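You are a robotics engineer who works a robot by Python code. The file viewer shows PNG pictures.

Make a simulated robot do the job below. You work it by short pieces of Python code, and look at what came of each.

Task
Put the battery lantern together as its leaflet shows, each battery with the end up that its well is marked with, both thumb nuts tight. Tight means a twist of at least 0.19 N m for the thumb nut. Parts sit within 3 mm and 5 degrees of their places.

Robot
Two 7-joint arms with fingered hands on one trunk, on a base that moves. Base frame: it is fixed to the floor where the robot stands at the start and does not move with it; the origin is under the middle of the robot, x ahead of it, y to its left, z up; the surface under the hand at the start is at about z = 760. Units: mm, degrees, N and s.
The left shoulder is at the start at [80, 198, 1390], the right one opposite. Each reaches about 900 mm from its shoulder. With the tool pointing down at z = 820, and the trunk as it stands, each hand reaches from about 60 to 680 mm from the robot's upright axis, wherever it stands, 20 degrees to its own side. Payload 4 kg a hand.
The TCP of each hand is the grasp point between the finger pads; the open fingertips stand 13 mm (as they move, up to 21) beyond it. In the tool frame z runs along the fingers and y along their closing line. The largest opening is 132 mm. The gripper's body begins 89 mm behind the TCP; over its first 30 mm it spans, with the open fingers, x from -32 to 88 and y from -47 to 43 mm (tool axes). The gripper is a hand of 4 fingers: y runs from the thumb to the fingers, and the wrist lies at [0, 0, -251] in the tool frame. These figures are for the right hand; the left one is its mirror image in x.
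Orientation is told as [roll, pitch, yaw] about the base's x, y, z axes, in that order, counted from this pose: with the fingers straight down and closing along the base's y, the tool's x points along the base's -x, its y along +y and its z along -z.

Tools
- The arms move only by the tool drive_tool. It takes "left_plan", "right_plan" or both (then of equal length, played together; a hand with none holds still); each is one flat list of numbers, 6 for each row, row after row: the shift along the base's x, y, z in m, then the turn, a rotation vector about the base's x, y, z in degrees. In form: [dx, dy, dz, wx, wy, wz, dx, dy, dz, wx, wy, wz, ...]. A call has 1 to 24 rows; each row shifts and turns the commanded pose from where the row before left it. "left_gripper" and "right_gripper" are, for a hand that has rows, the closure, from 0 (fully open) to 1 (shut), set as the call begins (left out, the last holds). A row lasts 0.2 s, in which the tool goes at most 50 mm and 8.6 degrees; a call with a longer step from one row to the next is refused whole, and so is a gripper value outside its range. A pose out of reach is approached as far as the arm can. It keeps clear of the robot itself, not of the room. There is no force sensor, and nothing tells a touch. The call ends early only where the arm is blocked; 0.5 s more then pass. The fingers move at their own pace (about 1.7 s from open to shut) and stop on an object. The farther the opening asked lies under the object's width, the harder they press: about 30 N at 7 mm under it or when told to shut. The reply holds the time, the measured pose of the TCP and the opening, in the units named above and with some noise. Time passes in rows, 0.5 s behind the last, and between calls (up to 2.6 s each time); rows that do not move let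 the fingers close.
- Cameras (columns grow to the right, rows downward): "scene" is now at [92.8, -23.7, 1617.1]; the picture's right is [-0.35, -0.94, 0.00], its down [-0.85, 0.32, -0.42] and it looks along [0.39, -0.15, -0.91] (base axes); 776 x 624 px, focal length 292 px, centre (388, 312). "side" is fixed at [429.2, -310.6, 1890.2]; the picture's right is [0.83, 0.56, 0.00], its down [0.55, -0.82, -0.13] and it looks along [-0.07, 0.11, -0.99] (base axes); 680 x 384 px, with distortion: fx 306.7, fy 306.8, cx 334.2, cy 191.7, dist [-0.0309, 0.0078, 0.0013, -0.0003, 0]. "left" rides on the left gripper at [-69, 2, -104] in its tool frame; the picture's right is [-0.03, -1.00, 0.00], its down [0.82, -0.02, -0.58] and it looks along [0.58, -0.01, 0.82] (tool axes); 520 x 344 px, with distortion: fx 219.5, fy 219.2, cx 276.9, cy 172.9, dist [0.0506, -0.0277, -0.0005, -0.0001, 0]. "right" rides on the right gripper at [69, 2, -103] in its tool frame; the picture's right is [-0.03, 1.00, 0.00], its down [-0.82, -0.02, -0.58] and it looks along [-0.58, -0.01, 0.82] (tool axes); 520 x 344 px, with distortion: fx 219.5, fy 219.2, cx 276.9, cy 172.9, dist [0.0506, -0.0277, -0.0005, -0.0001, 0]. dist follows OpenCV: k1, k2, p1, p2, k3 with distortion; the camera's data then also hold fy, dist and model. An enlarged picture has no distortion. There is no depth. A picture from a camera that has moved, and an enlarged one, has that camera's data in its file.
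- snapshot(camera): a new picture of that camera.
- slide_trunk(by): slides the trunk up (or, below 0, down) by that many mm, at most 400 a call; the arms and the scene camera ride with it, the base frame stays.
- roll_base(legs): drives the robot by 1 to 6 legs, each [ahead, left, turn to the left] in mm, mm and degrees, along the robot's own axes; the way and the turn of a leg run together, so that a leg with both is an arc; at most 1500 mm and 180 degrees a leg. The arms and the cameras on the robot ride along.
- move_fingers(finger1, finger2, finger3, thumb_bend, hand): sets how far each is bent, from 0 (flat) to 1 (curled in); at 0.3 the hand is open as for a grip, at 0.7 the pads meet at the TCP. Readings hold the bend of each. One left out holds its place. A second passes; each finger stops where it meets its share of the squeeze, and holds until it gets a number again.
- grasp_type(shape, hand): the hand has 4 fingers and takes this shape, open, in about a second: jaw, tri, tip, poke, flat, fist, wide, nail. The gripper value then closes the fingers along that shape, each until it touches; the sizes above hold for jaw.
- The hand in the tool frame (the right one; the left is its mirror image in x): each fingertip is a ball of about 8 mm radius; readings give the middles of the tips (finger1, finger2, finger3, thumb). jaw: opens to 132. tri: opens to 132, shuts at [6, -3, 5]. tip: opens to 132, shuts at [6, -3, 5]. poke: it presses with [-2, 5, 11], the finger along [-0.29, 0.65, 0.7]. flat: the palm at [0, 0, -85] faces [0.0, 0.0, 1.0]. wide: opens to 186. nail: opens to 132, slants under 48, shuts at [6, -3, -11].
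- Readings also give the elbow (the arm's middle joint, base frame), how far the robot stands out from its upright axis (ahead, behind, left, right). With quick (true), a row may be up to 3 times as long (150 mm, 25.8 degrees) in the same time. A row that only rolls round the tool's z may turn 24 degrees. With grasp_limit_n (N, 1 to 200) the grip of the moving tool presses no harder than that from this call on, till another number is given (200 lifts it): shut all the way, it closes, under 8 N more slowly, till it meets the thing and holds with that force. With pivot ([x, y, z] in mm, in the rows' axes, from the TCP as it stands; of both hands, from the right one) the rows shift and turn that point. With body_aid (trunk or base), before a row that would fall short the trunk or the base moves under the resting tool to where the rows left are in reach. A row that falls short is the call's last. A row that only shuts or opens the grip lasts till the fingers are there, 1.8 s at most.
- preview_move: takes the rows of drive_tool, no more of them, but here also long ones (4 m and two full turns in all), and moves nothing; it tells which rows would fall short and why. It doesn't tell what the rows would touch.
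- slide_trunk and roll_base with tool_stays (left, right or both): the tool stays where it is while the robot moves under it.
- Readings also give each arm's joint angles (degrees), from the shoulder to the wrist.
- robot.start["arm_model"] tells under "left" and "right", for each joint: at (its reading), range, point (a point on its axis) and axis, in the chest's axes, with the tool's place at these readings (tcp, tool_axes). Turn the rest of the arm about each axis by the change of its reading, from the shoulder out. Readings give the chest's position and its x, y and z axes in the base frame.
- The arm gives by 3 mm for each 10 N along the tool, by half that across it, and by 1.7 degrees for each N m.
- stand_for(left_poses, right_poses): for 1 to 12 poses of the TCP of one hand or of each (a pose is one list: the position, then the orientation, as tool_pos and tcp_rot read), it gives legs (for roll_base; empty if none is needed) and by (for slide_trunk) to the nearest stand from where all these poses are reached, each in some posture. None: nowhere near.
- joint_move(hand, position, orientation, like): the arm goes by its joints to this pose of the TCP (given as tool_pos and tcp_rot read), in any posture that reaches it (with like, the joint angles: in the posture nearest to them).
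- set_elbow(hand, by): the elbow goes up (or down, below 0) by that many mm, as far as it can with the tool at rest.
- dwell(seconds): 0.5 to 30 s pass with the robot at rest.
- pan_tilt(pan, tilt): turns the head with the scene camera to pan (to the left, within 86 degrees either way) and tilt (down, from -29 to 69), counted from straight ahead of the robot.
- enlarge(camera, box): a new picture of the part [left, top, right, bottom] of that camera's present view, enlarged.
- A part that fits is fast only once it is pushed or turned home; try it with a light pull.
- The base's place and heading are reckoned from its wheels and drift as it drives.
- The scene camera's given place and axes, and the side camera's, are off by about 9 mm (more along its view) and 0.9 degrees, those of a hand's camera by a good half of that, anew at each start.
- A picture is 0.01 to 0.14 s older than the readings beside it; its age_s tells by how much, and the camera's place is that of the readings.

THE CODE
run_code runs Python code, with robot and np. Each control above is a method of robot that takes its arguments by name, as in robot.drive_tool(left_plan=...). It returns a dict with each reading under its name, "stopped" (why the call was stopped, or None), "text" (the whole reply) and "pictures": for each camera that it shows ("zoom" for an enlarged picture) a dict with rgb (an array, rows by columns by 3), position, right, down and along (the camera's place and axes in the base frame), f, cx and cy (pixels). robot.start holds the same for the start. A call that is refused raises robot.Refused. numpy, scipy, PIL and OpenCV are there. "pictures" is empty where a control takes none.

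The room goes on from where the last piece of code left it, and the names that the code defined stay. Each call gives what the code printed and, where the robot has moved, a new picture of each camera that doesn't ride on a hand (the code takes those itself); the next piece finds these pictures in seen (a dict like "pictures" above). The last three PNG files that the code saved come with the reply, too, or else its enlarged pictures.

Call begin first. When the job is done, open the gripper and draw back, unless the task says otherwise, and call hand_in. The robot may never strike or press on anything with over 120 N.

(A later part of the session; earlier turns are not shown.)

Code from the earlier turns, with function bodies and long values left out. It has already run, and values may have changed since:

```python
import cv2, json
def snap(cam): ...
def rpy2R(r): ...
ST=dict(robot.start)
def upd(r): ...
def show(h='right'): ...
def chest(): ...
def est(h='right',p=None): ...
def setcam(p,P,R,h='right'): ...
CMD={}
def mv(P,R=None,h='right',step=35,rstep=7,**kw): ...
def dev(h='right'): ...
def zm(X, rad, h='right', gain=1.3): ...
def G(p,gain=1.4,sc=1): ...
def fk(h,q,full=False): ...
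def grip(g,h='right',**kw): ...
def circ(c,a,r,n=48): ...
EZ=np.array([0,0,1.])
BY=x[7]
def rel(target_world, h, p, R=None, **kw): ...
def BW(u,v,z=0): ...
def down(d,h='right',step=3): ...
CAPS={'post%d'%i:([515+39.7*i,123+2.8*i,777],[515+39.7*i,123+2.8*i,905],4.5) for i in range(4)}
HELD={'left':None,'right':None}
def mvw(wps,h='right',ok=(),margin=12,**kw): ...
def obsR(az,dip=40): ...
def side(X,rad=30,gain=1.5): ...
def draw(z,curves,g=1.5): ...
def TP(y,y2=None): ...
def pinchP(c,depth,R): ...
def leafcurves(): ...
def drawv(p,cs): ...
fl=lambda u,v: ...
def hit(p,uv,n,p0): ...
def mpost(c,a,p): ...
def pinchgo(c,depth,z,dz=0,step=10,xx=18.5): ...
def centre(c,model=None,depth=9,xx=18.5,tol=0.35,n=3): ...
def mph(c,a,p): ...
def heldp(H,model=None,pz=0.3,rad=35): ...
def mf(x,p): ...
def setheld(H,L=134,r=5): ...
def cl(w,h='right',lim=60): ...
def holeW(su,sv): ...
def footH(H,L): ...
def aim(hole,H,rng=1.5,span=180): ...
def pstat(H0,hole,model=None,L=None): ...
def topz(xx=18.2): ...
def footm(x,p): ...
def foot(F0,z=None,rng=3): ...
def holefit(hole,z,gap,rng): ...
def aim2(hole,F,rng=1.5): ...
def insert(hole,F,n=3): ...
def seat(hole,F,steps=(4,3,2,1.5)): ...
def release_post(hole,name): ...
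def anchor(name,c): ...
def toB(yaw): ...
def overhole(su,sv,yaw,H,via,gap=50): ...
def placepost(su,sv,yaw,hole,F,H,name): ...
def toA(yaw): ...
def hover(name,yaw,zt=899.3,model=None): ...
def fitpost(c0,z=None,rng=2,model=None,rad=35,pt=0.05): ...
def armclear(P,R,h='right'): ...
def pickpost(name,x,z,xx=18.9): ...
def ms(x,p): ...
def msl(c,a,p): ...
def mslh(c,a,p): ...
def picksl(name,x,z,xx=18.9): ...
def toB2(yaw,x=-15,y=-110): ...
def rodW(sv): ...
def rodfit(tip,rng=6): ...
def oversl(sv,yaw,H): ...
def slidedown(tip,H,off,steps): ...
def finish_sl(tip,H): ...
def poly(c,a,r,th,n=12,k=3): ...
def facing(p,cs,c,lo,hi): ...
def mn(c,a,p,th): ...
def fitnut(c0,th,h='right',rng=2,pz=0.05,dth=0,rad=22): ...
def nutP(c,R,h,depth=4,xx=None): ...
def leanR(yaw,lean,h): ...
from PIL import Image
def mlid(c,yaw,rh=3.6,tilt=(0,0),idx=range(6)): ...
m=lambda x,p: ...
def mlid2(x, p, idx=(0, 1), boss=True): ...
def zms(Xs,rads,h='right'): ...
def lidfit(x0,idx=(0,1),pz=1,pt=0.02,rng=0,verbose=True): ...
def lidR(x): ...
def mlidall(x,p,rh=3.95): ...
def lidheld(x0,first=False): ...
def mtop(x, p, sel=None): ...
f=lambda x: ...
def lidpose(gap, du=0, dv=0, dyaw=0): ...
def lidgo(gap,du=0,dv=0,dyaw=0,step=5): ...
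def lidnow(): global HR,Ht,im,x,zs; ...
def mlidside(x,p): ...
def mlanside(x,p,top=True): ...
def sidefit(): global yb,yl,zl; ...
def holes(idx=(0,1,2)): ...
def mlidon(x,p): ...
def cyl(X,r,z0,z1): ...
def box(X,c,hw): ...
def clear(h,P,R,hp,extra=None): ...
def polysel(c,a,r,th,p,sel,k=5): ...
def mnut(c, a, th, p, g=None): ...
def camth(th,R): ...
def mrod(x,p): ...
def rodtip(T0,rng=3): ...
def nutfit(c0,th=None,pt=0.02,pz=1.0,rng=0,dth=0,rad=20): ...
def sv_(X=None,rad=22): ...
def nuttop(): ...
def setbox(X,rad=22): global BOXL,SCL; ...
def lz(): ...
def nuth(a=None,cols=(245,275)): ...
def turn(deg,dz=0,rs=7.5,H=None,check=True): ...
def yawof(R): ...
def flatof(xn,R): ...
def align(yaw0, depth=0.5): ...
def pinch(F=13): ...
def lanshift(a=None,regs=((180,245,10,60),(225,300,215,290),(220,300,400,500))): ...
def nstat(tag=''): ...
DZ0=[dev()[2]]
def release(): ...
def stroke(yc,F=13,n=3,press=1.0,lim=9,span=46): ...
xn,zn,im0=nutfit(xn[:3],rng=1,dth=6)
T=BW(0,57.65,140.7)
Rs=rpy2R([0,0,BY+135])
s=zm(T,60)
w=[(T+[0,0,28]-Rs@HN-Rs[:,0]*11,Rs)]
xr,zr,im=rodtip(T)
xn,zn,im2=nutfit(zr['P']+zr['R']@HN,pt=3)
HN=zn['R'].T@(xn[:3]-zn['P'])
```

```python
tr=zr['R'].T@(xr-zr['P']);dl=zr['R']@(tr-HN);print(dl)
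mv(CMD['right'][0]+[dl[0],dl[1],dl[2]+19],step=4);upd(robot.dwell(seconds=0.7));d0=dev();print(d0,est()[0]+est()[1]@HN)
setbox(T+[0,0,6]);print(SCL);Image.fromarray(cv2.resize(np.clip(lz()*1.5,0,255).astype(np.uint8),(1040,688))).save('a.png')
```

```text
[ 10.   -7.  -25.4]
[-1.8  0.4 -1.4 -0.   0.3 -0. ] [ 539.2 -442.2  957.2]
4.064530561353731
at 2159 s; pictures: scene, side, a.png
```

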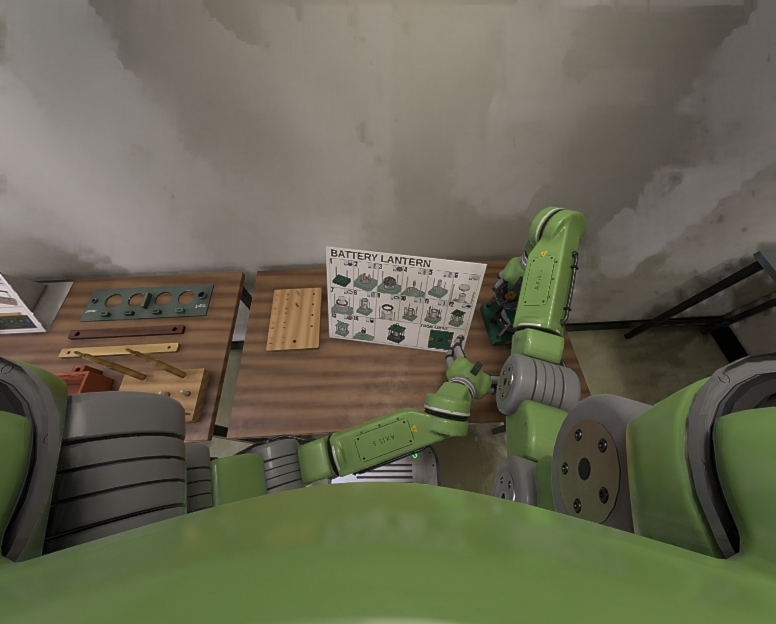

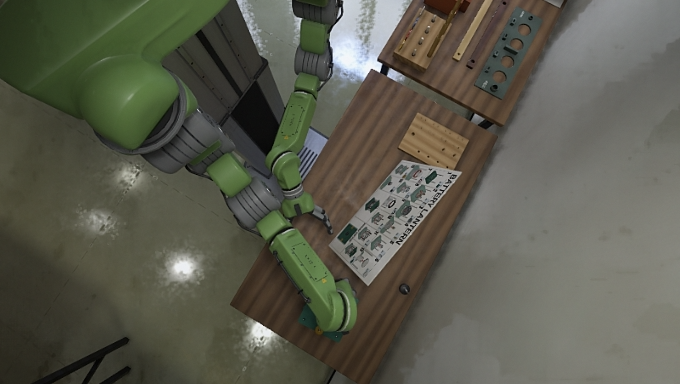

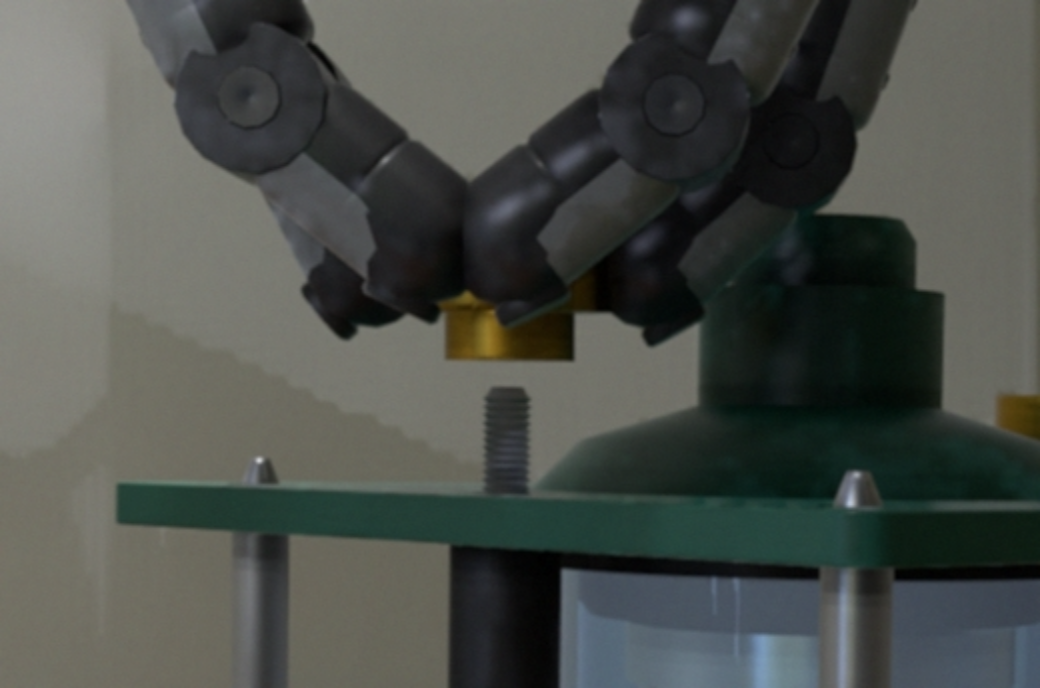

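```python
def hubz(a=None,cols=(226,240)):
    a=lz() if a is None else a
    yv=((a[...,0]-a[...,2])/(a.sum(-1)+30))[:,cols[0]:cols[1]].mean(1)
    i=np.where(yv>0.3)[0];i0=i[-1];hi=yv[i0-8:i0-3].mean();lo=yv[i0+4:i0+8].mean();th=(hi+lo)/2
    j=i0-4
    while yv[j+1]>th:j+=1
    return j+(yv[j]-th)/(yv[j]-yv[j+1])
hb0=hubz();print(hb0,(246.5-hb0)/SCL);o=[]
mv(CMD['right'][0]+[0.2,0.3,-2.5],step=2);upd(robot.dwell(seconds=0.5));tot=2.5
for i in range(7):
    down(1.5,step=1);tot+=1.5;a=lz();s_=(hubz(a)-hb0)/SCL;print(tot,round(s_,2),dev()-d0);o.append(a[90:290,170:350])
    if tot-s_>2.0:break
P,R=est();xn,zn,im=nutfit(P+R@HN,pt=3);print(xn,zn['R'].T@(xn[:3]-zn['P']))
Image.fromarray(np.clip(np.hstack(o)*1.5,0,255).astype(np.uint8)).save('a.png');Image.fromarray(im).save('b.png')
```

```text
180.53552833783672 16.229296511967465
4.0 3.86 [ 0.5 -0.5 -0.2 -0.  -0.   0.1]
5.5 5.92 [ 0.8  0.7 -1.  -0.  -0.   0. ]
7.0 8.16 [ 1.6 -0.4 -1.6 -0.1 -0.1  0.1]
8.5 9.35 [ 0.1 -0.3 -1.8 -0.  -0.1  0. ]
10.0 10.54 [ 0.5 -0.3 -0.2 -0.   0.   0.1]
11.5 12.75 [ 0.3 -0.2 -1.8 -0.  -0.   0. ]
13.0 12.83 [ 0.3 -0.6 -0.8 -0.1 -0.1  0. ]
[ 539.7 -442.6  943.8  -36.3   -0.4    0.3] [17.2  1.1  0.8]
at 2169 s; pictures: scene, side, a.png, b.png
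```

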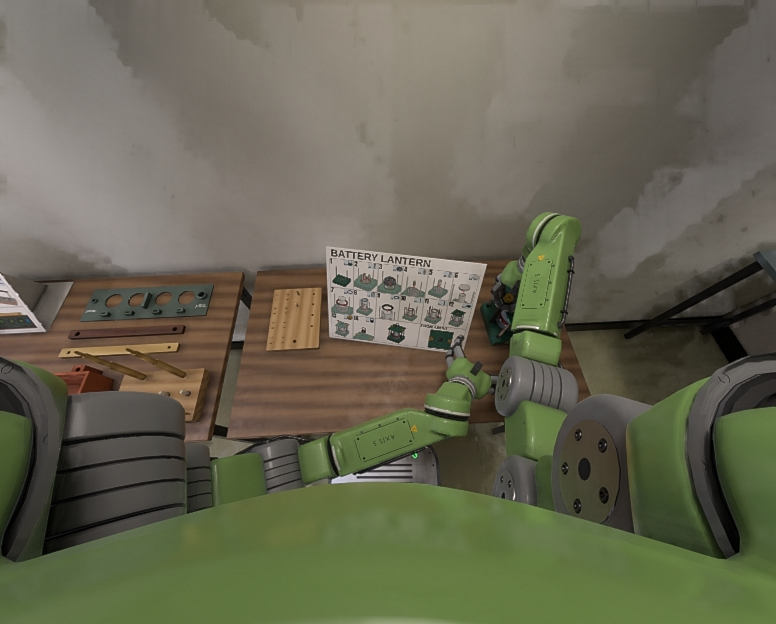

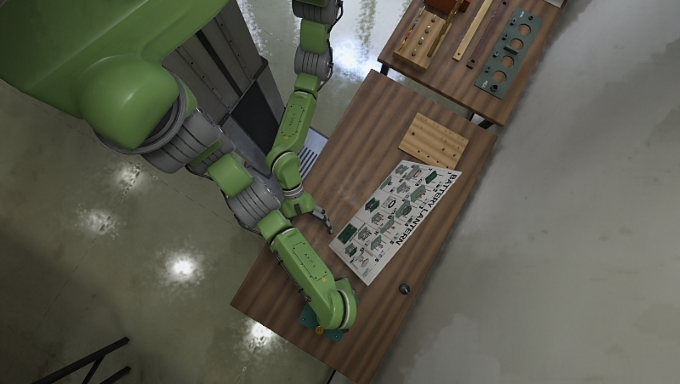

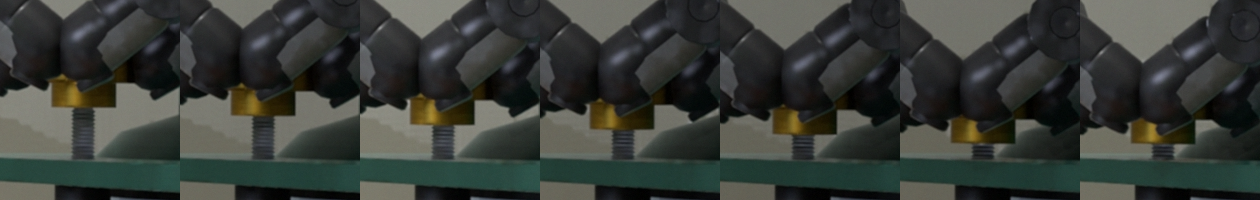

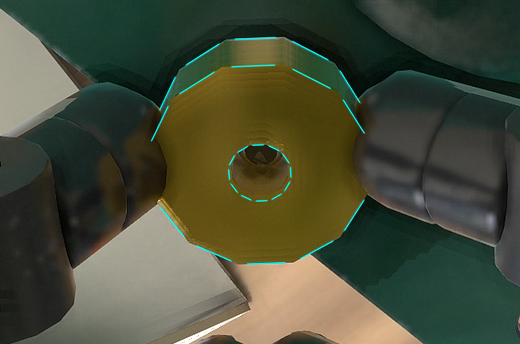

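```python
A0=lz().astype(np.float32);REG=((222,275,105,155),(228,300,395,455),(230,272,45,95))
_ls=lanshift
def lanshift(a=None): return _ls(a,REG)
nuth=lambda a:hubz(a);h0=246.5
DZ0[0]=dev()[2];mv(CMD['right'][0]-[0,0,1.5],step=1);o=[]
for i in range(3):
    turn(-30,-0.1);upd(robot.dwell(seconds=0.5));xn,hn,im,a=nstat();o.append(np.vstack([im,side(T+[0,20,35],70)[:344]]))
HN=np.array([17.4,0.6,0.5]);release();turn(90,rs=8);upd(robot.dwell(seconds=0.5));xn,hn,im,a=nstat('open');o.append(np.vstack([im,a]))
Image.fromarray(np.hstack(o)).resize((390*len(o),516)).save('a.png')
```

```text
yaw 114.2 dev [-2.1  0.1 -1.2 -0.1  0.3  0.2] z 943.8 inhand [17.   1.2  0.3] flat 1.2 sunk  open 12.0 lan [-10.3   0.2   0.2]
 yaw 84.3 dev [-1.7  0.8 -0.8  0.1  0.2  0.2] z 944.0 inhand [17.2  1.   0.4] flat 1.3 sunk  open 12.0 lan [12.5  0.   0.1]
 yaw 54.2 dev [-1.1  1.1 -1.2  0.1  0.1  0.1] z 943.6 inhand [17.1  0.9  0.3] flat 1.1 sunk  open 12.0 lan [14.   0.1  0.1]
open yaw 144.1 dev [-2.2  0.2 -3.1 -0.   0.3  0.1] z 943.3 inhand [16.9  0.5 -0.4] flat 1.5 sunk -3.64 open 34.3 lan [14.2 -0.1 -0.1]
at 2180 s; pictures: scene, side, a.png
```

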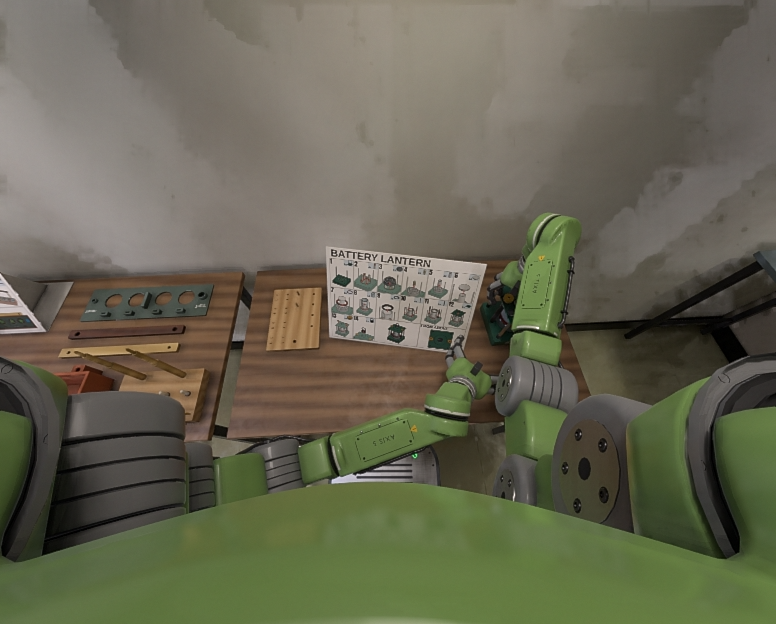

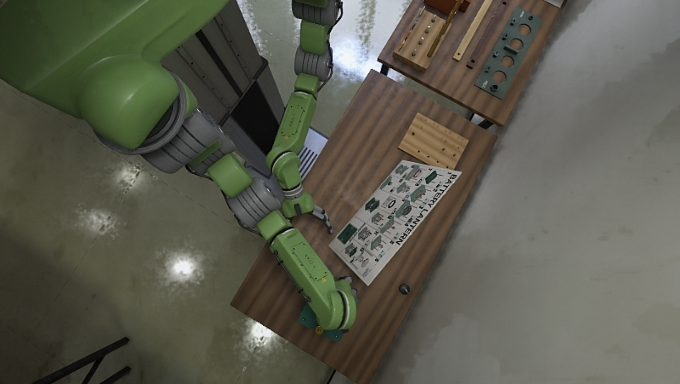

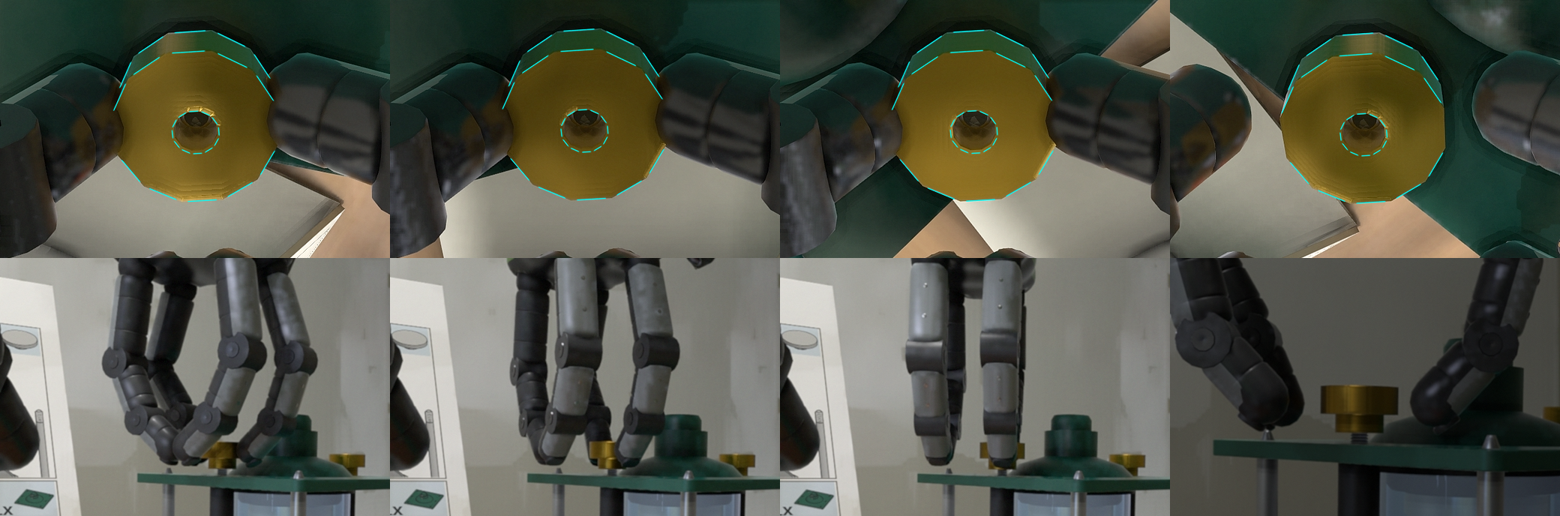

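```python
REG=REG[1:]
for k in range(8):
    okk,o=stroke(BY+90,n=2)
    if not okk:break
Image.fromarray(np.hstack(o)).resize((390*len(o),516)).save('a.png')
```

```text
46 yaw 99.6 dev [-1.6  0.2 -2.1  0.2  0.2  0.3] z 943.7 inhand [17.6  0.9  0. ] flat 1.7 sunk  open 14.5 lan [-0.1 -0.1]
 92 yaw 53.3 dev [-0.7  0.7 -2.   0.3 -0.2  0.3] z 943.7 inhand [17.6  0.7 -0.2] flat 1.6 sunk  open 14.4 lan [-0.1 -0.1]
open yaw 142.8 dev [-2.5  0.  -1.6  0.3  0.4 -0.2] z 943.5 inhand [18.   0.8  0.4] flat 2.1 sunk -3.38 open 35.6 lan [-0.1 -0.1]
 46 yaw 98.9 dev [-0.9  0.6 -2.8  0.   0.1 -0.2] z 942.2 inhand [17.6  0.9 -0.5] flat 1.7 sunk  open 12.5 lan [-0.2 -0.1]
 92 yaw 53.3 dev [-1.9  1.2 -2.1  0.3  0.1  0.2] z 943.0 inhand [17.6  0.5 -0.8] flat 1.7 sunk  open 12.6 lan [-0.2 -0.3]
open yaw 142.9 dev [-1.   0.4 -3.   0.3  0.4 -0.1] z 943.3 inhand [17.1  1.  -2. ] flat 2.1 sunk -3.13 open 37.8 lan [-0.1 -0.2]
 46 yaw 99.3 dev [-1.8  0.7 -1.5  0.2  0.3  0.2] z 943.5 inhand [17.4  0.3  0.7] flat 1.5 sunk  open 13.3 lan [-0.1 -0.1]
 92 yaw 53.3 dev [-1.7  0.9 -1.1  0.4  0.   0.3] z 943.8 inhand [17.2  0.3  0.6] flat 1.6 sunk  open 13.3 lan [-0.1 -0.1]
open yaw 142.8 dev [-2.   0.1 -0.9  0.4  0.3 -0.2] z 943.2 inhand [17.8  0.6  3. ] flat 0.8 sunk -2.87 open 34.9 lan [-0.1 -0.1]
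 45 yaw 98.4 dev [-2.3  1.5 -0.8  0.   0.2 -0.3] z 943.5 inhand [17.5  0.5 -0.7] flat 1.4 sunk  open 14.1 lan [-0.1 -0. ]
 90 yaw 53.3 dev [-1.   1.4 -0.6  0.1 -0.  -0. ] z 943.5 inhand [17.7  0.5 -0.6] flat 1.1 sunk  open 14.2 lan [-0.2 -0.1]
open yaw 143.1 dev [-1.7  0.8 -1.   0.   0.3 -0.2] z 942.9 inhand [17.4  0.9  0.8] flat 1.7 sunk -2.61 open 36.5 lan [-0.1 -0.1]
 45 yaw 98.7 dev [-1.1 -0.7 -1.4  0.1 -0.1 -0.4] z 942.3 inhand [16.9  0.4 -0.4] flat 1.0 sunk  open 14.9 lan [-0.1 -0. ]
 91 yaw 53.1 dev [-1.1  0.3 -1.6 -0.  -0.1 -0.1] z 942.1 inhand [17.1  0.3 -0.4] flat 1.2 sunk  open 14.9 lan [-0.2 -0.1]
open yaw 143.2 dev [-1.8  0.1 -1.8  0.1  0.2  0.1] z 942.1 inhand [17.4  0.  -0.7] flat 1.1 sunk -2.28 open 36.3 lan [-0.1 -0. ]
 45 yaw 98.7 dev [-2.   0.7 -0.5  0.4  0.3 -0. ] z 942.7 inhand [17.3  0.8  0. ] flat 1.6 sunk  open 15.3 lan [-0.4 -0.2]
 91 yaw 53.2 dev [-1.9  0.4 -0.6  0.1  0.1 -0. ] z 942.6 inhand [17.4  0.4 -0.1] flat 1.5 sunk  open 15.4 lan [-0.2 -0.1]
open yaw 143.0 dev [-0.   1.1 -1.1  0.1  0.1 -0.2] z 941.9 inhand [17.2  1.3  1. ] flat 1.8 sunk -2.08 open 35.4 lan [-0.1 -0.1]
 45 yaw 99.3 dev [-1.3  0.4 -0.6  0.3  0.2  0.3] z 941.8 inhand [17.5  0.6 -0.1] flat 1.2 sunk  open 14.0 lan [-0.1 -0. ]
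 91 yaw 53.2 dev [-0.5  1.  -0.4  0.2  0.   0.1] z 942.0 inhand [17.5  0.4 -0.1] flat 1.5 sunk  open 14.1 lan [-0.2 -0.1]
open yaw 143.1 dev [-0.4 -0.4  0.4  0.1  0.2  0. ] z 942.3 inhand [17.4  0.4  0.3] flat 1.4 sunk -1.83 open 36.4 lan [-0.2 -0.1]
 45 yaw 99.0 dev [-0.7  0.6  0.2  0.1 -0.   0.2] z 942.5 inhand [17.4  0.7 -0.9] flat 1.5 sunk  open 12.7 lan [0.1 0. ]
 91 yaw 52.9 dev [-0.8  0.9 -0.7  0.1 -0.1 -0.1] z 941.5 inhand [17.4  0.5 -1. ] flat 1.8 sunk  open 12.6 lan [-0.1 -0.3]
open yaw 143.1 dev [-1.8 -0.1 -1.2  0.2  0.4  0.1] z 941.6 inhand [17.5  0.1 -1.7] flat 1.8 sunk -1.59 open 36.9 lan [-0.2 -0.2]
at 2304 s; pictures: scene, side, a.png
```

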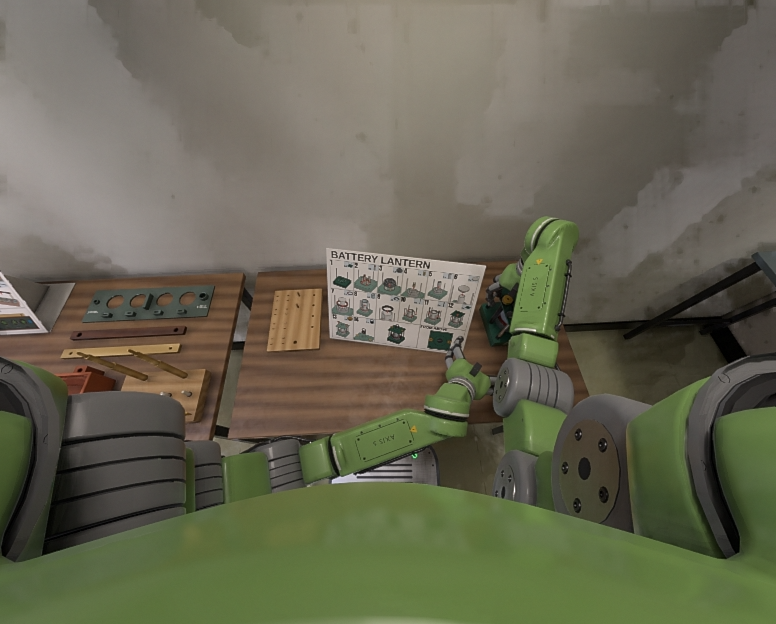

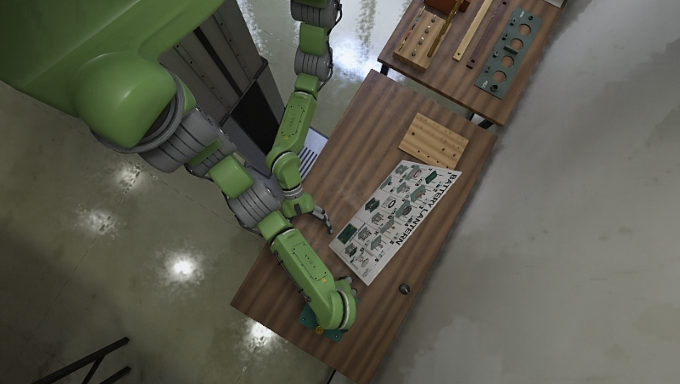

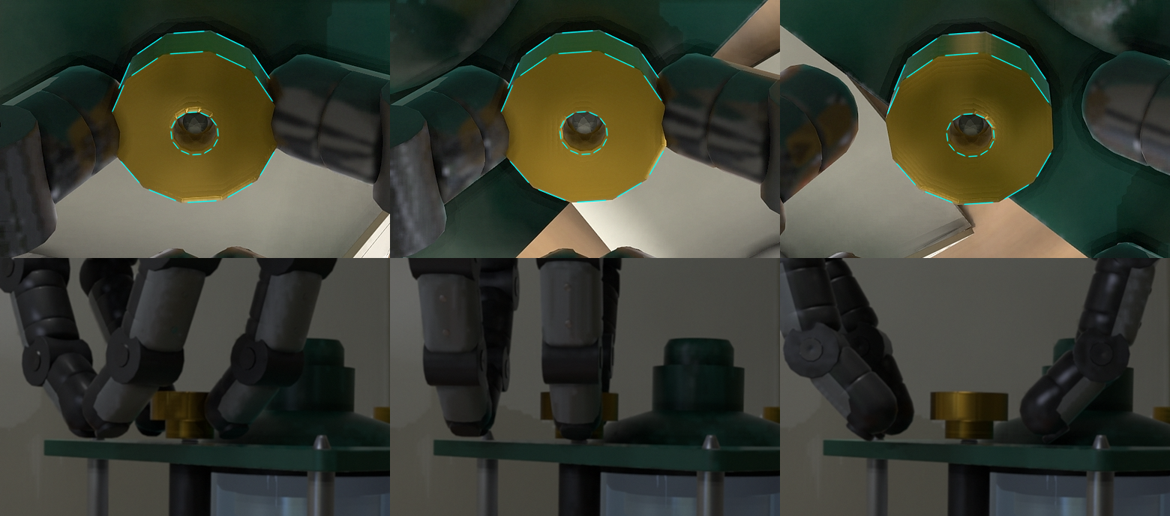

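```python
HN=np.array([17.4,0.6,1.0])
for k in range(9):
    okk,o=stroke(BY+90,n=2 if k<4 else 4,press=0.3,lim=7)
    if not okk:break
Image.fromarray(np.hstack(o)).resize((330*len(o),437)).save('a.png')
```

```text
45 yaw 99.1 dev [-1.5  0.7 -0.9  0.5  0.1  0.1] z 941.6 inhand [17.4  0.7  0.9] flat 1.1 sunk  open 12.8 lan [-0.3 -0.2]
 91 yaw 53.1 dev [-1.9  0.2 -1.2  0.1  0.2  0.1] z 941.5 inhand [17.3  0.7  0.7] flat 1.5 sunk  open 12.8 lan [-0.2 -0.2]
open yaw 142.9 dev [-1.6 -0.4 -1.8  0.1  0.3 -0.1] z 940.5 inhand [17.3 -0.   1.1] flat 1.6 sunk -1.43 open 35.3 lan [-0.1 -0.1]
 45 yaw 98.9 dev [-0.6  0.4 -1.   0.3  0.   0.1] z 941.0 inhand [17.7  0.9  0.7] flat 1.4 sunk  open 12.8 lan [-0.1 -0.1]
 91 yaw 53.0 dev [-1.2  0.  -0.7  0.4 -0.1 -0.1] z 941.2 inhand [17.4  0.6  0.6] flat 1.8 sunk  open 12.8 lan [-0.1 -0.1]
open yaw 143.2 dev [-0.3  0.1 -0.6  0.   0.3  0.1] z 941.2 inhand [17.9  1.2  0.8] flat 1.5 sunk -1.06 open 36.7 lan [-0.2 -0.2]
 45 yaw 99.1 dev [-0.8 -0.5 -0.2  0.3  0.1  0.3] z 941.0 inhand [17.5  0.4  1.3] flat 1.5 sunk  open 11.8 lan [-0.  -0.1]
 91 yaw 53.2 dev [-0.7  0.1 -0.6  0.6  0.1  0.2] z 940.5 inhand [17.4  0.5  1.3] flat 2.2 sunk  open 11.9 lan [-0.1 -0.2]
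open yaw 142.9 dev [-1.2 -0.8  0.6 -0.1  0.1 -0. ] z 941.1 inhand [17.7  0.4  2.1] flat 2.5 sunk -0.79 open 37.1 lan [-0.2 -0.2]
 46 yaw 99.4 dev [-0.8 -0.6  0.6 -0.   0.3  0.2] z 940.9 inhand [17.6  0.3  0.7] flat 0.9 sunk  open 15.4 lan [-0.1 -0. ]
 92 yaw 53.2 dev [-1.7  0.1  0.9  0.1  0.1  0.1] z 941.2 inhand [17.6  0.2  0.7] flat 1.1 sunk  open 15.3 lan [-0.  -0.1]
open yaw 142.9 dev [-1.9 -0.9  1.6  0.1  0.5 -0.2] z 941.0 inhand [17.6  0.7  1.9] flat 1.5 sunk -0.51 open 35.4 lan [-0.1 -0.1]
 22 yaw 121.8 dev [-1.2 -1.3  1.1  0.2  0.2  0.1] z 940.8 inhand [16.9  0.4  0.3] flat 1.0 sunk  open 12.7 lan [-0.3 -0.2]
 45 yaw 99.0 dev [-1.3 -0.6  0.4  0.1 -0.1  0.1] z 940.1 inhand [16.8  0.3  0.4] flat 1.3 sunk  open 12.7 lan [-0.3 -0.2]
 68 yaw 76.1 dev [-2.5 -0.5  1.2  0.3  0.2  0.1] z 940.8 inhand [17.   0.5  0.3] flat 1.3 sunk  open 12.6 lan [-0.3 -0.4]
 91 yaw 53.0 dev [-1.7  0.8  1.   0.2 -0.1 -0.1] z 940.6 inhand [17.1  0.4  0.3] flat 1.4 sunk  open 12.6 lan [-0.3 -0.4]
open yaw 143.0 dev [-1.3 -1.2  1.2 -0.   0.3 -0.1] z 940.5 inhand [16.8 -0.   0.8] flat 1.6 sunk 0.12 open 36.7 lan [-0.1 -0.1]
 22 yaw 121.7 dev [-1.3 -2.2  1.2  0.2  0.2 -0.2] z 940.7 inhand [17.  -0.   0.4] flat 1.0 sunk  open 15.1 lan [-0.3 -0.2]
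 45 yaw 99.0 dev [-2.5 -1.5  1.4  0.3  0.2  0. ] z 940.6 inhand [17.   0.1  0.8] flat 1.3 sunk  open 15.1 lan [-0.4 -0.3]
 68 yaw 76.1 dev [-1.  -1.3  1.2  0.2  0.1 -0.1] z 940.4 inhand [17.1  0.1  0.7] flat 1.5 sunk  open 15.0 lan [-0.4 -0.3]
 91 yaw 53.1 dev [-1.8 -0.8  0.7  0.1 -0.1 -0.2] z 939.9 inhand [17.2  0.1  0.6] flat 1.8 sunk  open 15.0 lan [-0.3 -0.4]
open yaw 143.4 dev [-1.3 -0.5  1.4 -0.1  0.1  0.1] z 940.6 inhand [17.6  1.   0.7] flat 1.5 sunk 0.11 open 35.6 lan [-0.1 -0. ]
 22 yaw 122.0 dev [-1.1 -0.6  1.   0.1  0.1  0.1] z 940.1 inhand [16.9  0.3  0.6] flat 1.5 sunk  open 13.0 lan [-0.1  0.1]
 45 yaw 99.1 dev [-2.3 -1.5  0.7  0.3  0.1  0.1] z 939.9 inhand [17.   0.4  0.4] flat 1.4 sunk  open 13.0 lan [-0.2 -0. ]
 68 yaw 76.4 dev [-1.2 -1.8  0.9  0.   0.2  0.3] z 940.0 inhand [17.1  0.5  0.6] flat 2.4 sunk  open 12.6 lan [-0.2 -0.2]
 91 yaw 53.4 dev [-1.6 -0.2  1.   0.4  0.1  0.3] z 940.0 inhand [17.1  0.7  0.5] flat 2.5 sunk  open 13.3 lan [-0. -0.]
open yaw 143.3 dev [-1.3 -1.1  2.1  0.1  0.4  0.1] z 940.5 inhand [17.3  0.5  1.2] flat 2.9 sunk 0.38 open 36.3 lan [-0.2 -0. ]
 23 yaw 123.1 dev [-1.7 -1.7  1.8  0.3  0.2  0.3] z 940.1 inhand [17.   0.1  0.8] flat 4.5 sunk  open 13.0 lan [-0.3 -0.2]
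 46 yaw 99.3 dev [-1.3 -0.1  1.6  0.2 -0.  -0.2] z 940.2 inhand [17.1  0.3  0.4] flat 7.1 sunk  open 13.1 lan [-0.5 -0.2]
resists
at 2424 s; pictures: scene, side, a.png
```

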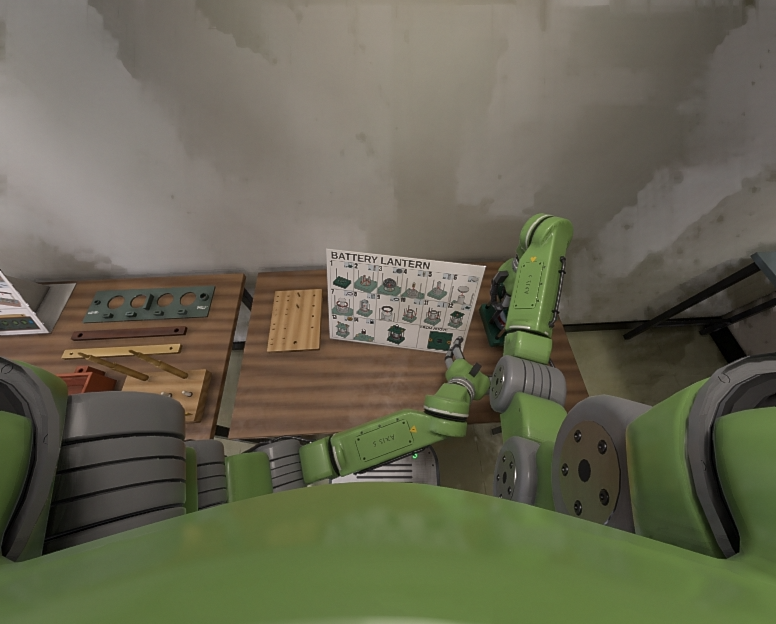

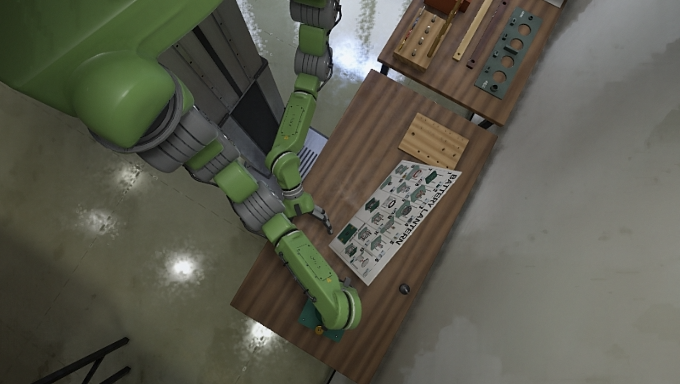

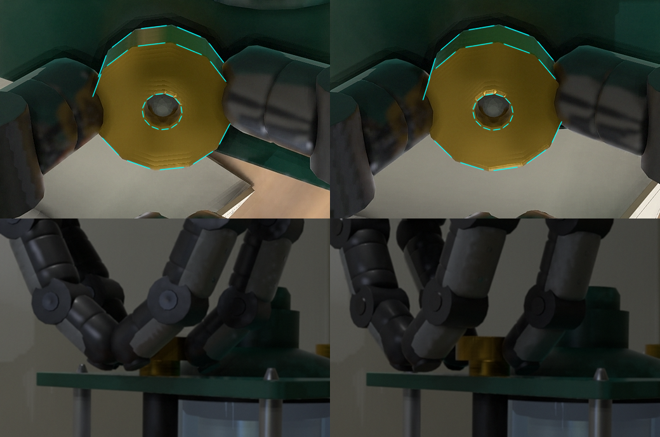

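```python
s=snap('right');Image.fromarray(cv2.resize(G(s,1.3),(1040,688))).save('a.png');show()
for i in range(6):
    upd(robot.dwell(seconds=0.5));print(ST['right_tcp_rot'],ST['right_joint angles'],np.round(yawof(est()[1]),2))
```

```text
right pos [ 537.8 -423.   941. ] rot [ 0.  -0.1 99.2] open 13.1 q [ 16.4  -2.6  48.9  59.5 130.3 134.2 -73.6] t 2424.4
[0.0, -0.1, 99.2] [16.4, -2.6, 48.9, 59.5, 130.3, 134.2, -73.6] 99.33
[0.0, -0.1, 99.5] [16.4, -2.6, 48.9, 59.5, 130.3, 134.2, -73.6] 99.48
[0.0, -0.2, 99.5] [16.4, -2.6, 48.9, 59.5, 130.3, 134.2, -73.6] 99.49
[0.0, -0.2, 99.5] [16.4, -2.6, 48.9, 59.5, 130.3, 134.2, -73.6] 99.49
[0.0, -0.2, 99.5] [16.4, -2.6, 48.9, 59.5, 130.3, 134.2, -73.6] 99.49
[0.0, -0.2, 99.5] [16.4, -2.6, 48.9, 59.5, 130.3, 134.2, -73.6] 99.49
at 2427 s; pictures: scene, side, a.png
```

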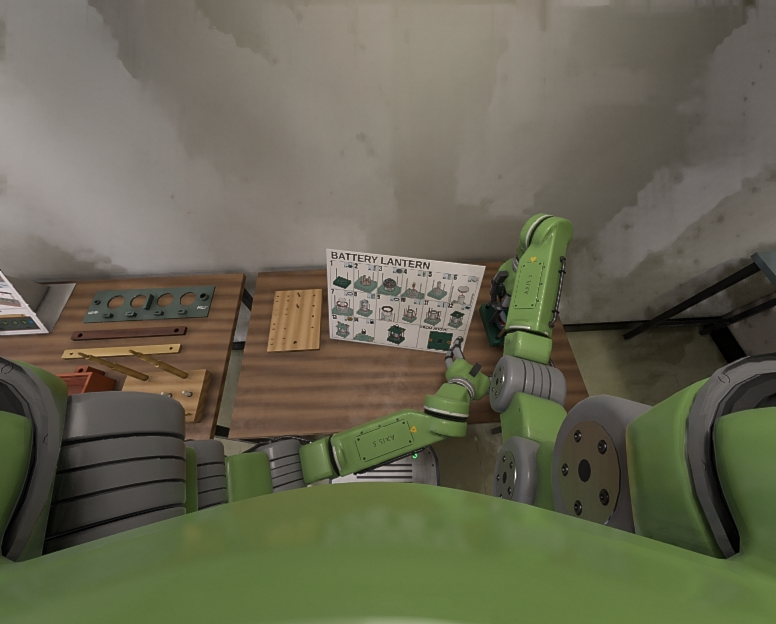

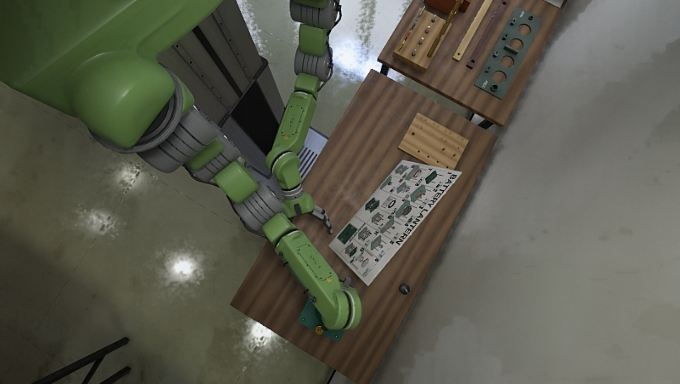

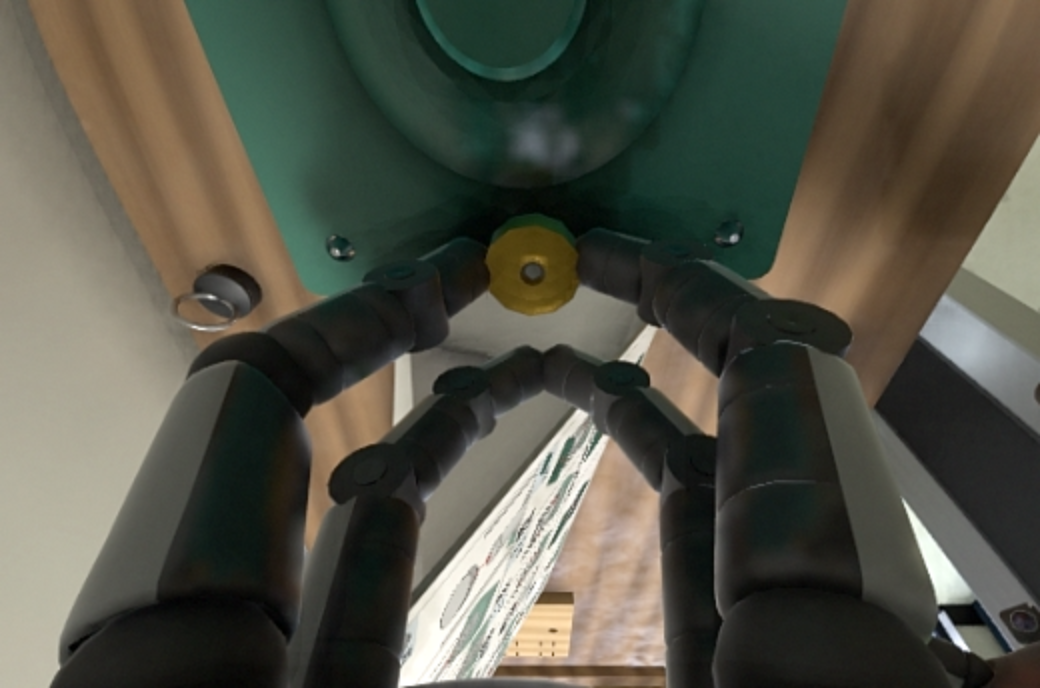

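```python
GB_=[222,268,322,334]
def gpic():
    z=robot.enlarge(camera='right',box=GB_)['pictures']['zoom'];return setcam(z,np.zeros(3),np.eye(3),'right')
def gtwist(za,zb):
    # turn of the hand about its own z from picture a to picture b (deg, + = counter-clockwise seen from above)
    A,B=[cv2.GaussianBlur(cv2.cvtColor(q['rgb'],cv2.COLOR_RGB2GRAY),(0,0),1.5) for q in(za,zb)]
    p0=cv2.goodFeaturesToTrack(A,80,0.03,12,blockSize=11)
    p1,st,_=cv2.calcOpticalFlowPyrLK(A,B,p0,None,winSize=(41,41),maxLevel=2);ok=st.ravel()>0
    def ray(p):
        p=p.reshape(-1,2)[ok];d=za['along']+np.outer((p[:,0]-za['cx'])/za['f'],za['right'])+np.outer((p[:,1]-za['cy'])/za['f'],za['down'])
        return np.degrees(np.arctan2(d[:,1],-d[:,0])),np.degrees(np.arctan2(d[:,2],np.hypot(d[:,0],d[:,1])))
    (a0,e0),(a1,e1)=ray(p0),ray(p1);d=-(a1-a0)
    return round(float(np.median(d)),3),round(float(np.percentile(d,75)-np.percentile(d,25)),3),round(float(np.median(e1-e0)),3),int(ok.sum())
def jyaw():
    q=np.array(ST['right_joint angles']);cp,cR=chest();o=fk('right',q);R=cR@o[1];return round(yawof(R),2)
def relmeas():
    za=gpic();qa=np.array(ST['right_joint angles']);ja=jyaw();fa=ST['right_fingertips']
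    grip(0.73);upd(robot.dwell(seconds=1));zb=gpic();qb=np.array(ST['right_joint angles'])
    print('on release: picture',gtwist(za,zb),'joints',qb-qa,'fk yaw',round(jyaw()-ja,2),fa);return za,zb
za,zb=relmeas()
xn,hn,im,a=nstat('open')
Image.fromarray(np.hstack([za['rgb'],zb['rgb']])).save('a.png')
```

```text
on release: picture (-0.008, 0.027, 0.048, 80) joints [ 0.1 -0.1  0.   0.1  0.1  0.  -0.1] fk yaw 0.03 [[18.1, 17.4, 4.8], [-18.0, 5.2, 4.5], [-18.4, -3.7, 4.8], [18.0, -16.4, 5.3]]
open yaw 99.5 dev [-1.1  0.2  1.6  0.3 -0.  -0. ] z 940.1 inhand [17.4  0.5  0.5] flat 7.2 sunk None open 36.5 lan [-0.2 46.3]
at 2430 s; pictures: scene, side, a.png
```

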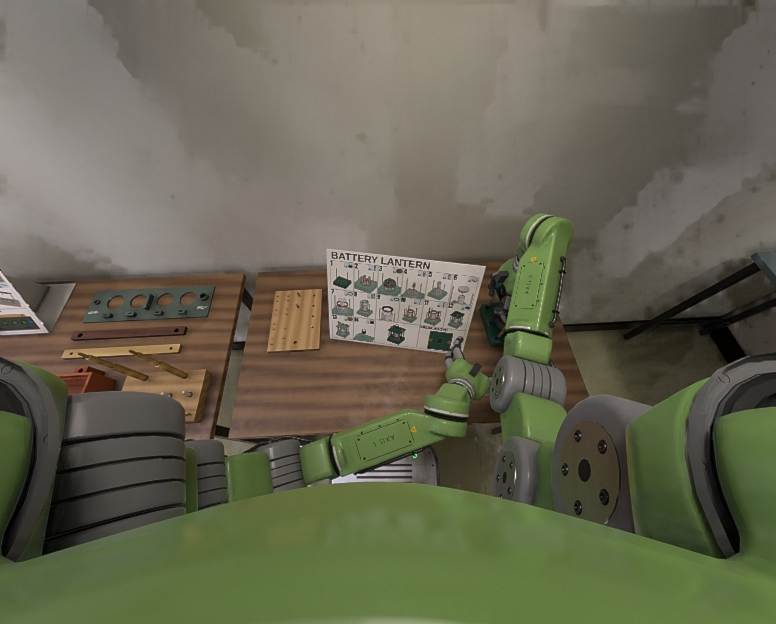

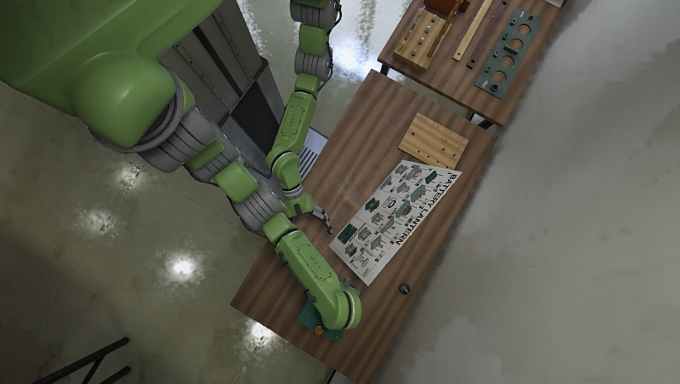

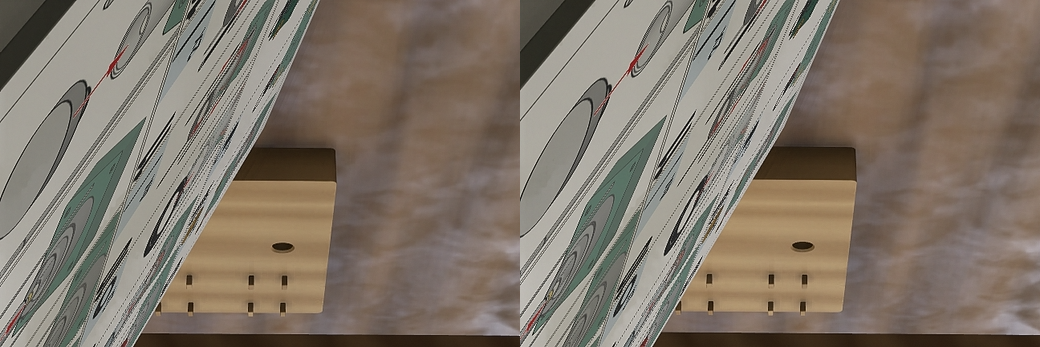

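```python
def lidyaw():
    P,R=est();z=zm(BW(0,0,127),300)
    return z
def tighten(y0,n=5,stp=10,F=30,dry=True,stop=None):
    global RECD,RECL
    xn=align(y0);RECD=[];RECL=[];P0=CMD['right']
    def rec():
        z=gpic();return dict(z=z,j=jyaw(),q=np.array(ST['right_joint angles']),cmd=yawof(CMD['right'][1]))
    turn(3);turn(-3);upd(robot.dwell(seconds=0.5));RECD.append(rec())
    for i in range(n):turn(-stp,rs=5);RECD.append(rec())
    turn(stp*n+3,rs=8);turn(-3);upd(robot.dwell(seconds=0.5))
    grip(1.0,grasp_limit_n=7);upd(robot.dwell(seconds=0.5));grip(1.0,grasp_limit_n=F);upd(robot.dwell(seconds=0.7))
    o=[];l0=lanshift();acc=None
    for i in range(n+1):
        if i:turn(-stp,rs=5)
        r=rec();RECL.append(r);P,R=est();xn,zn,im=nutfit(P+R@HN,pt=0.02,dth=14,rng=1);fl=flatof(xn,zn['R'])
        acc=fl if acc is None else acc+((fl-acc+10)%30-10)
        try:g=gtwist(RECD[i]['z'],r['z'])
        except Exception:g=None
        l=lanshift()
        print(i*stp,'lag',round(acc,1),'nut turned',round(i*stp-acc,1),'twist pic',g,'fk',round(r['j']-RECD[i]['j'],2),'dq7',round(r['q'][6]-RECD[i]['q'][6],1),'lan',l,'tips',ST['right_fingertips'][0],ST['right_fingertips'][3]);o.append(im)
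        if abs(l[0]-l0[0])>2.5 or ST['right_opening']<9 or acc>24:break
    return o
turn(30,rs=8)
o=tighten(135,n=5)
za,zb=relmeas();xn,hn,im,a=nstat('open')
Image.fromarray(np.hstack([q[:,90:430] for q in o])).save('a.png')
```

```text
0 lag -0.0 nut turned 0.0 twist pic (-0.036, 0.116, -0.049, 42) fk -0.1 dq7 0.0 lan [-0.3 -0. ] tips [18.4, 17.7, 4.9] [18.0, -15.6, 4.0]
10 lag 5.1 nut turned 4.9 twist pic (0.234, 0.037, -0.033, 75) fk 0.38 dq7 -0.3 lan [-0.1  0. ] tips [18.4, 17.7, 4.9] [17.2, -16.6, 4.2]
20 lag 6.0 nut turned 14.0 twist pic (0.288, 0.073, 0.018, 32) fk 0.06 dq7 -0.3 lan [-0.4 -0.2] tips [18.4, 17.7, 4.9] [17.2, -16.6, 4.2]
30 lag 6.4 nut turned 23.6 twist pic (0.341, 0.037, -0.13, 77) fk 0.23 dq7 -0.3 lan [-0.4 -0.1] tips [18.4, 17.7, 4.9] [17.2, -16.6, 4.2]
40 lag 6.2 nut turned 33.8 twist pic (0.15, 0.026, -0.175, 80) fk 0.35 dq7 0.0 lan [-0.6 -0.4] tips [18.4, 17.7, 4.9] [17.2, -16.6, 4.2]
50 lag 8.0 nut turned 42.0 twist pic (0.119, 0.092, -0.037, 80) fk 0.07 dq7 -0.3 lan [-0.5 -0.5] tips [18.4, 17.7, 4.9] [17.2, -16.6, 4.2]
on release: picture (-0.191, 0.056, 0.117, 78) joints [ 0.   0.1 -0.1  0.   0.   0.1  0.2] fk yaw -0.25 [[18.4, 17.7, 4.9], [-18.6, 4.9, 4.1], [-17.8, -3.7, 4.2], [17.2, -16.6, 4.2]]
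open yaw 86.6 dev [-1.4 -0.5  1.2  0.2  0.1 -0. ] z 939.2 inhand [16.9  1.1  1.3] flat 9.3 sunk -3.61 open 35.9 lan [-0.2 41.4]
at 2452 s; pictures: scene, side
```

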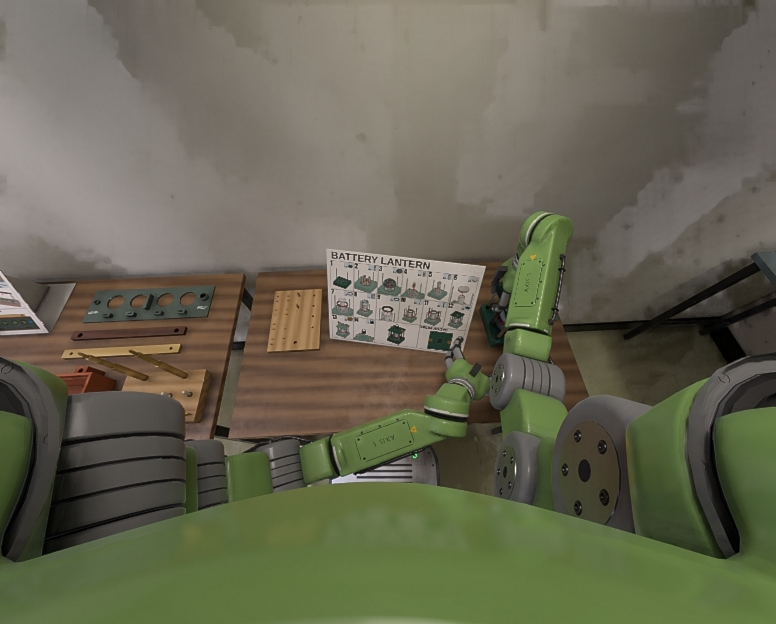

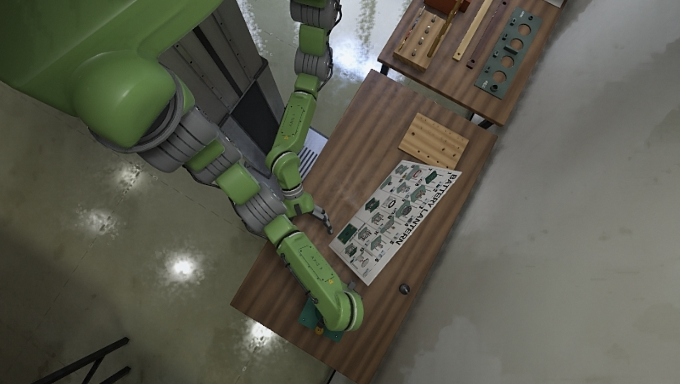

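```python
turn(45,rs=8)
o=tighten(135,n=6)
za,zb=relmeas();xn,hn,im,a=nstat('open')
Image.fromarray(np.hstack([cv2.resize(q[:,90:430],(220,222)) for q in o])).save('a.png')
```

```text
0 lag -0.1 nut turned 0.1 twist pic (0.223, 0.043, 0.244, 74) fk 0.12 dq7 -0.5 lan [-0.3 -0.1] tips [18.7, 16.6, 5.5] [17.4, -16.8, 3.9]
10 lag 8.3 nut turned 1.7 twist pic (0.505, 0.027, -0.036, 27) fk 0.31 dq7 -0.4 lan [-0.3 -0.2] tips [18.7, 16.6, 5.5] [17.2, -16.7, 3.9]
20 lag 8.6 nut turned 11.4 twist pic (0.365, 0.043, -0.13, 62) fk 0.34 dq7 -0.3 lan [-0.5 -0.2] tips [18.7, 16.6, 5.5] [17.2, -16.7, 3.9]
30 lag 8.6 nut turned 21.4 twist pic (0.16, 0.023, 0.136, 80) fk 0.29 dq7 -0.3 lan [-0.2 -0.1] tips [18.7, 16.6, 5.5] [17.6, -16.3, 3.9]
40 lag 9.0 nut turned 31.0 twist pic (0.614, 0.037, -0.157, 79) fk 0.89 dq7 -0.6 lan [-0.3 -0.3] tips [18.7, 16.6, 5.5] [17.6, -16.3, 3.9]
50 lag 10.1 nut turned 39.9 twist pic (0.425, 0.144, -0.052, 42) fk 0.78 dq7 -0.9 lan [-0.1 -0.2] tips [18.7, 16.6, 5.5] [17.6, -16.3, 3.9]
60 lag 11.8 nut turned 48.2 twist pic (0.606, 0.031, -0.292, 8) fk 1.13 dq7 -1.1 lan [-0.3 -0.3] tips [18.7, 16.6, 5.5] [16.4, -17.0, 4.1]
on release: picture (-0.325, 0.087, 0.072, 14) joints [ 0.   0.   0.   0.1 -0.1  0.   0.6] fk yaw -0.63 [[18.7, 16.6, 5.5], [-18.5, 5.5, 5.0], [-18.1, -3.2, 4.8], [16.4, -17.0, 4.1]]
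open yaw 65.9 dev [-0.9 -0.4  2.1  0.4  0.2  0.4] z 940.2 inhand [17.6 -0.1  1.7] flat 13.5 sunk 0.44 open 35.6 lan [-0.3 -0.3]
at 2475 s; pictures: scene, side, a.png
```

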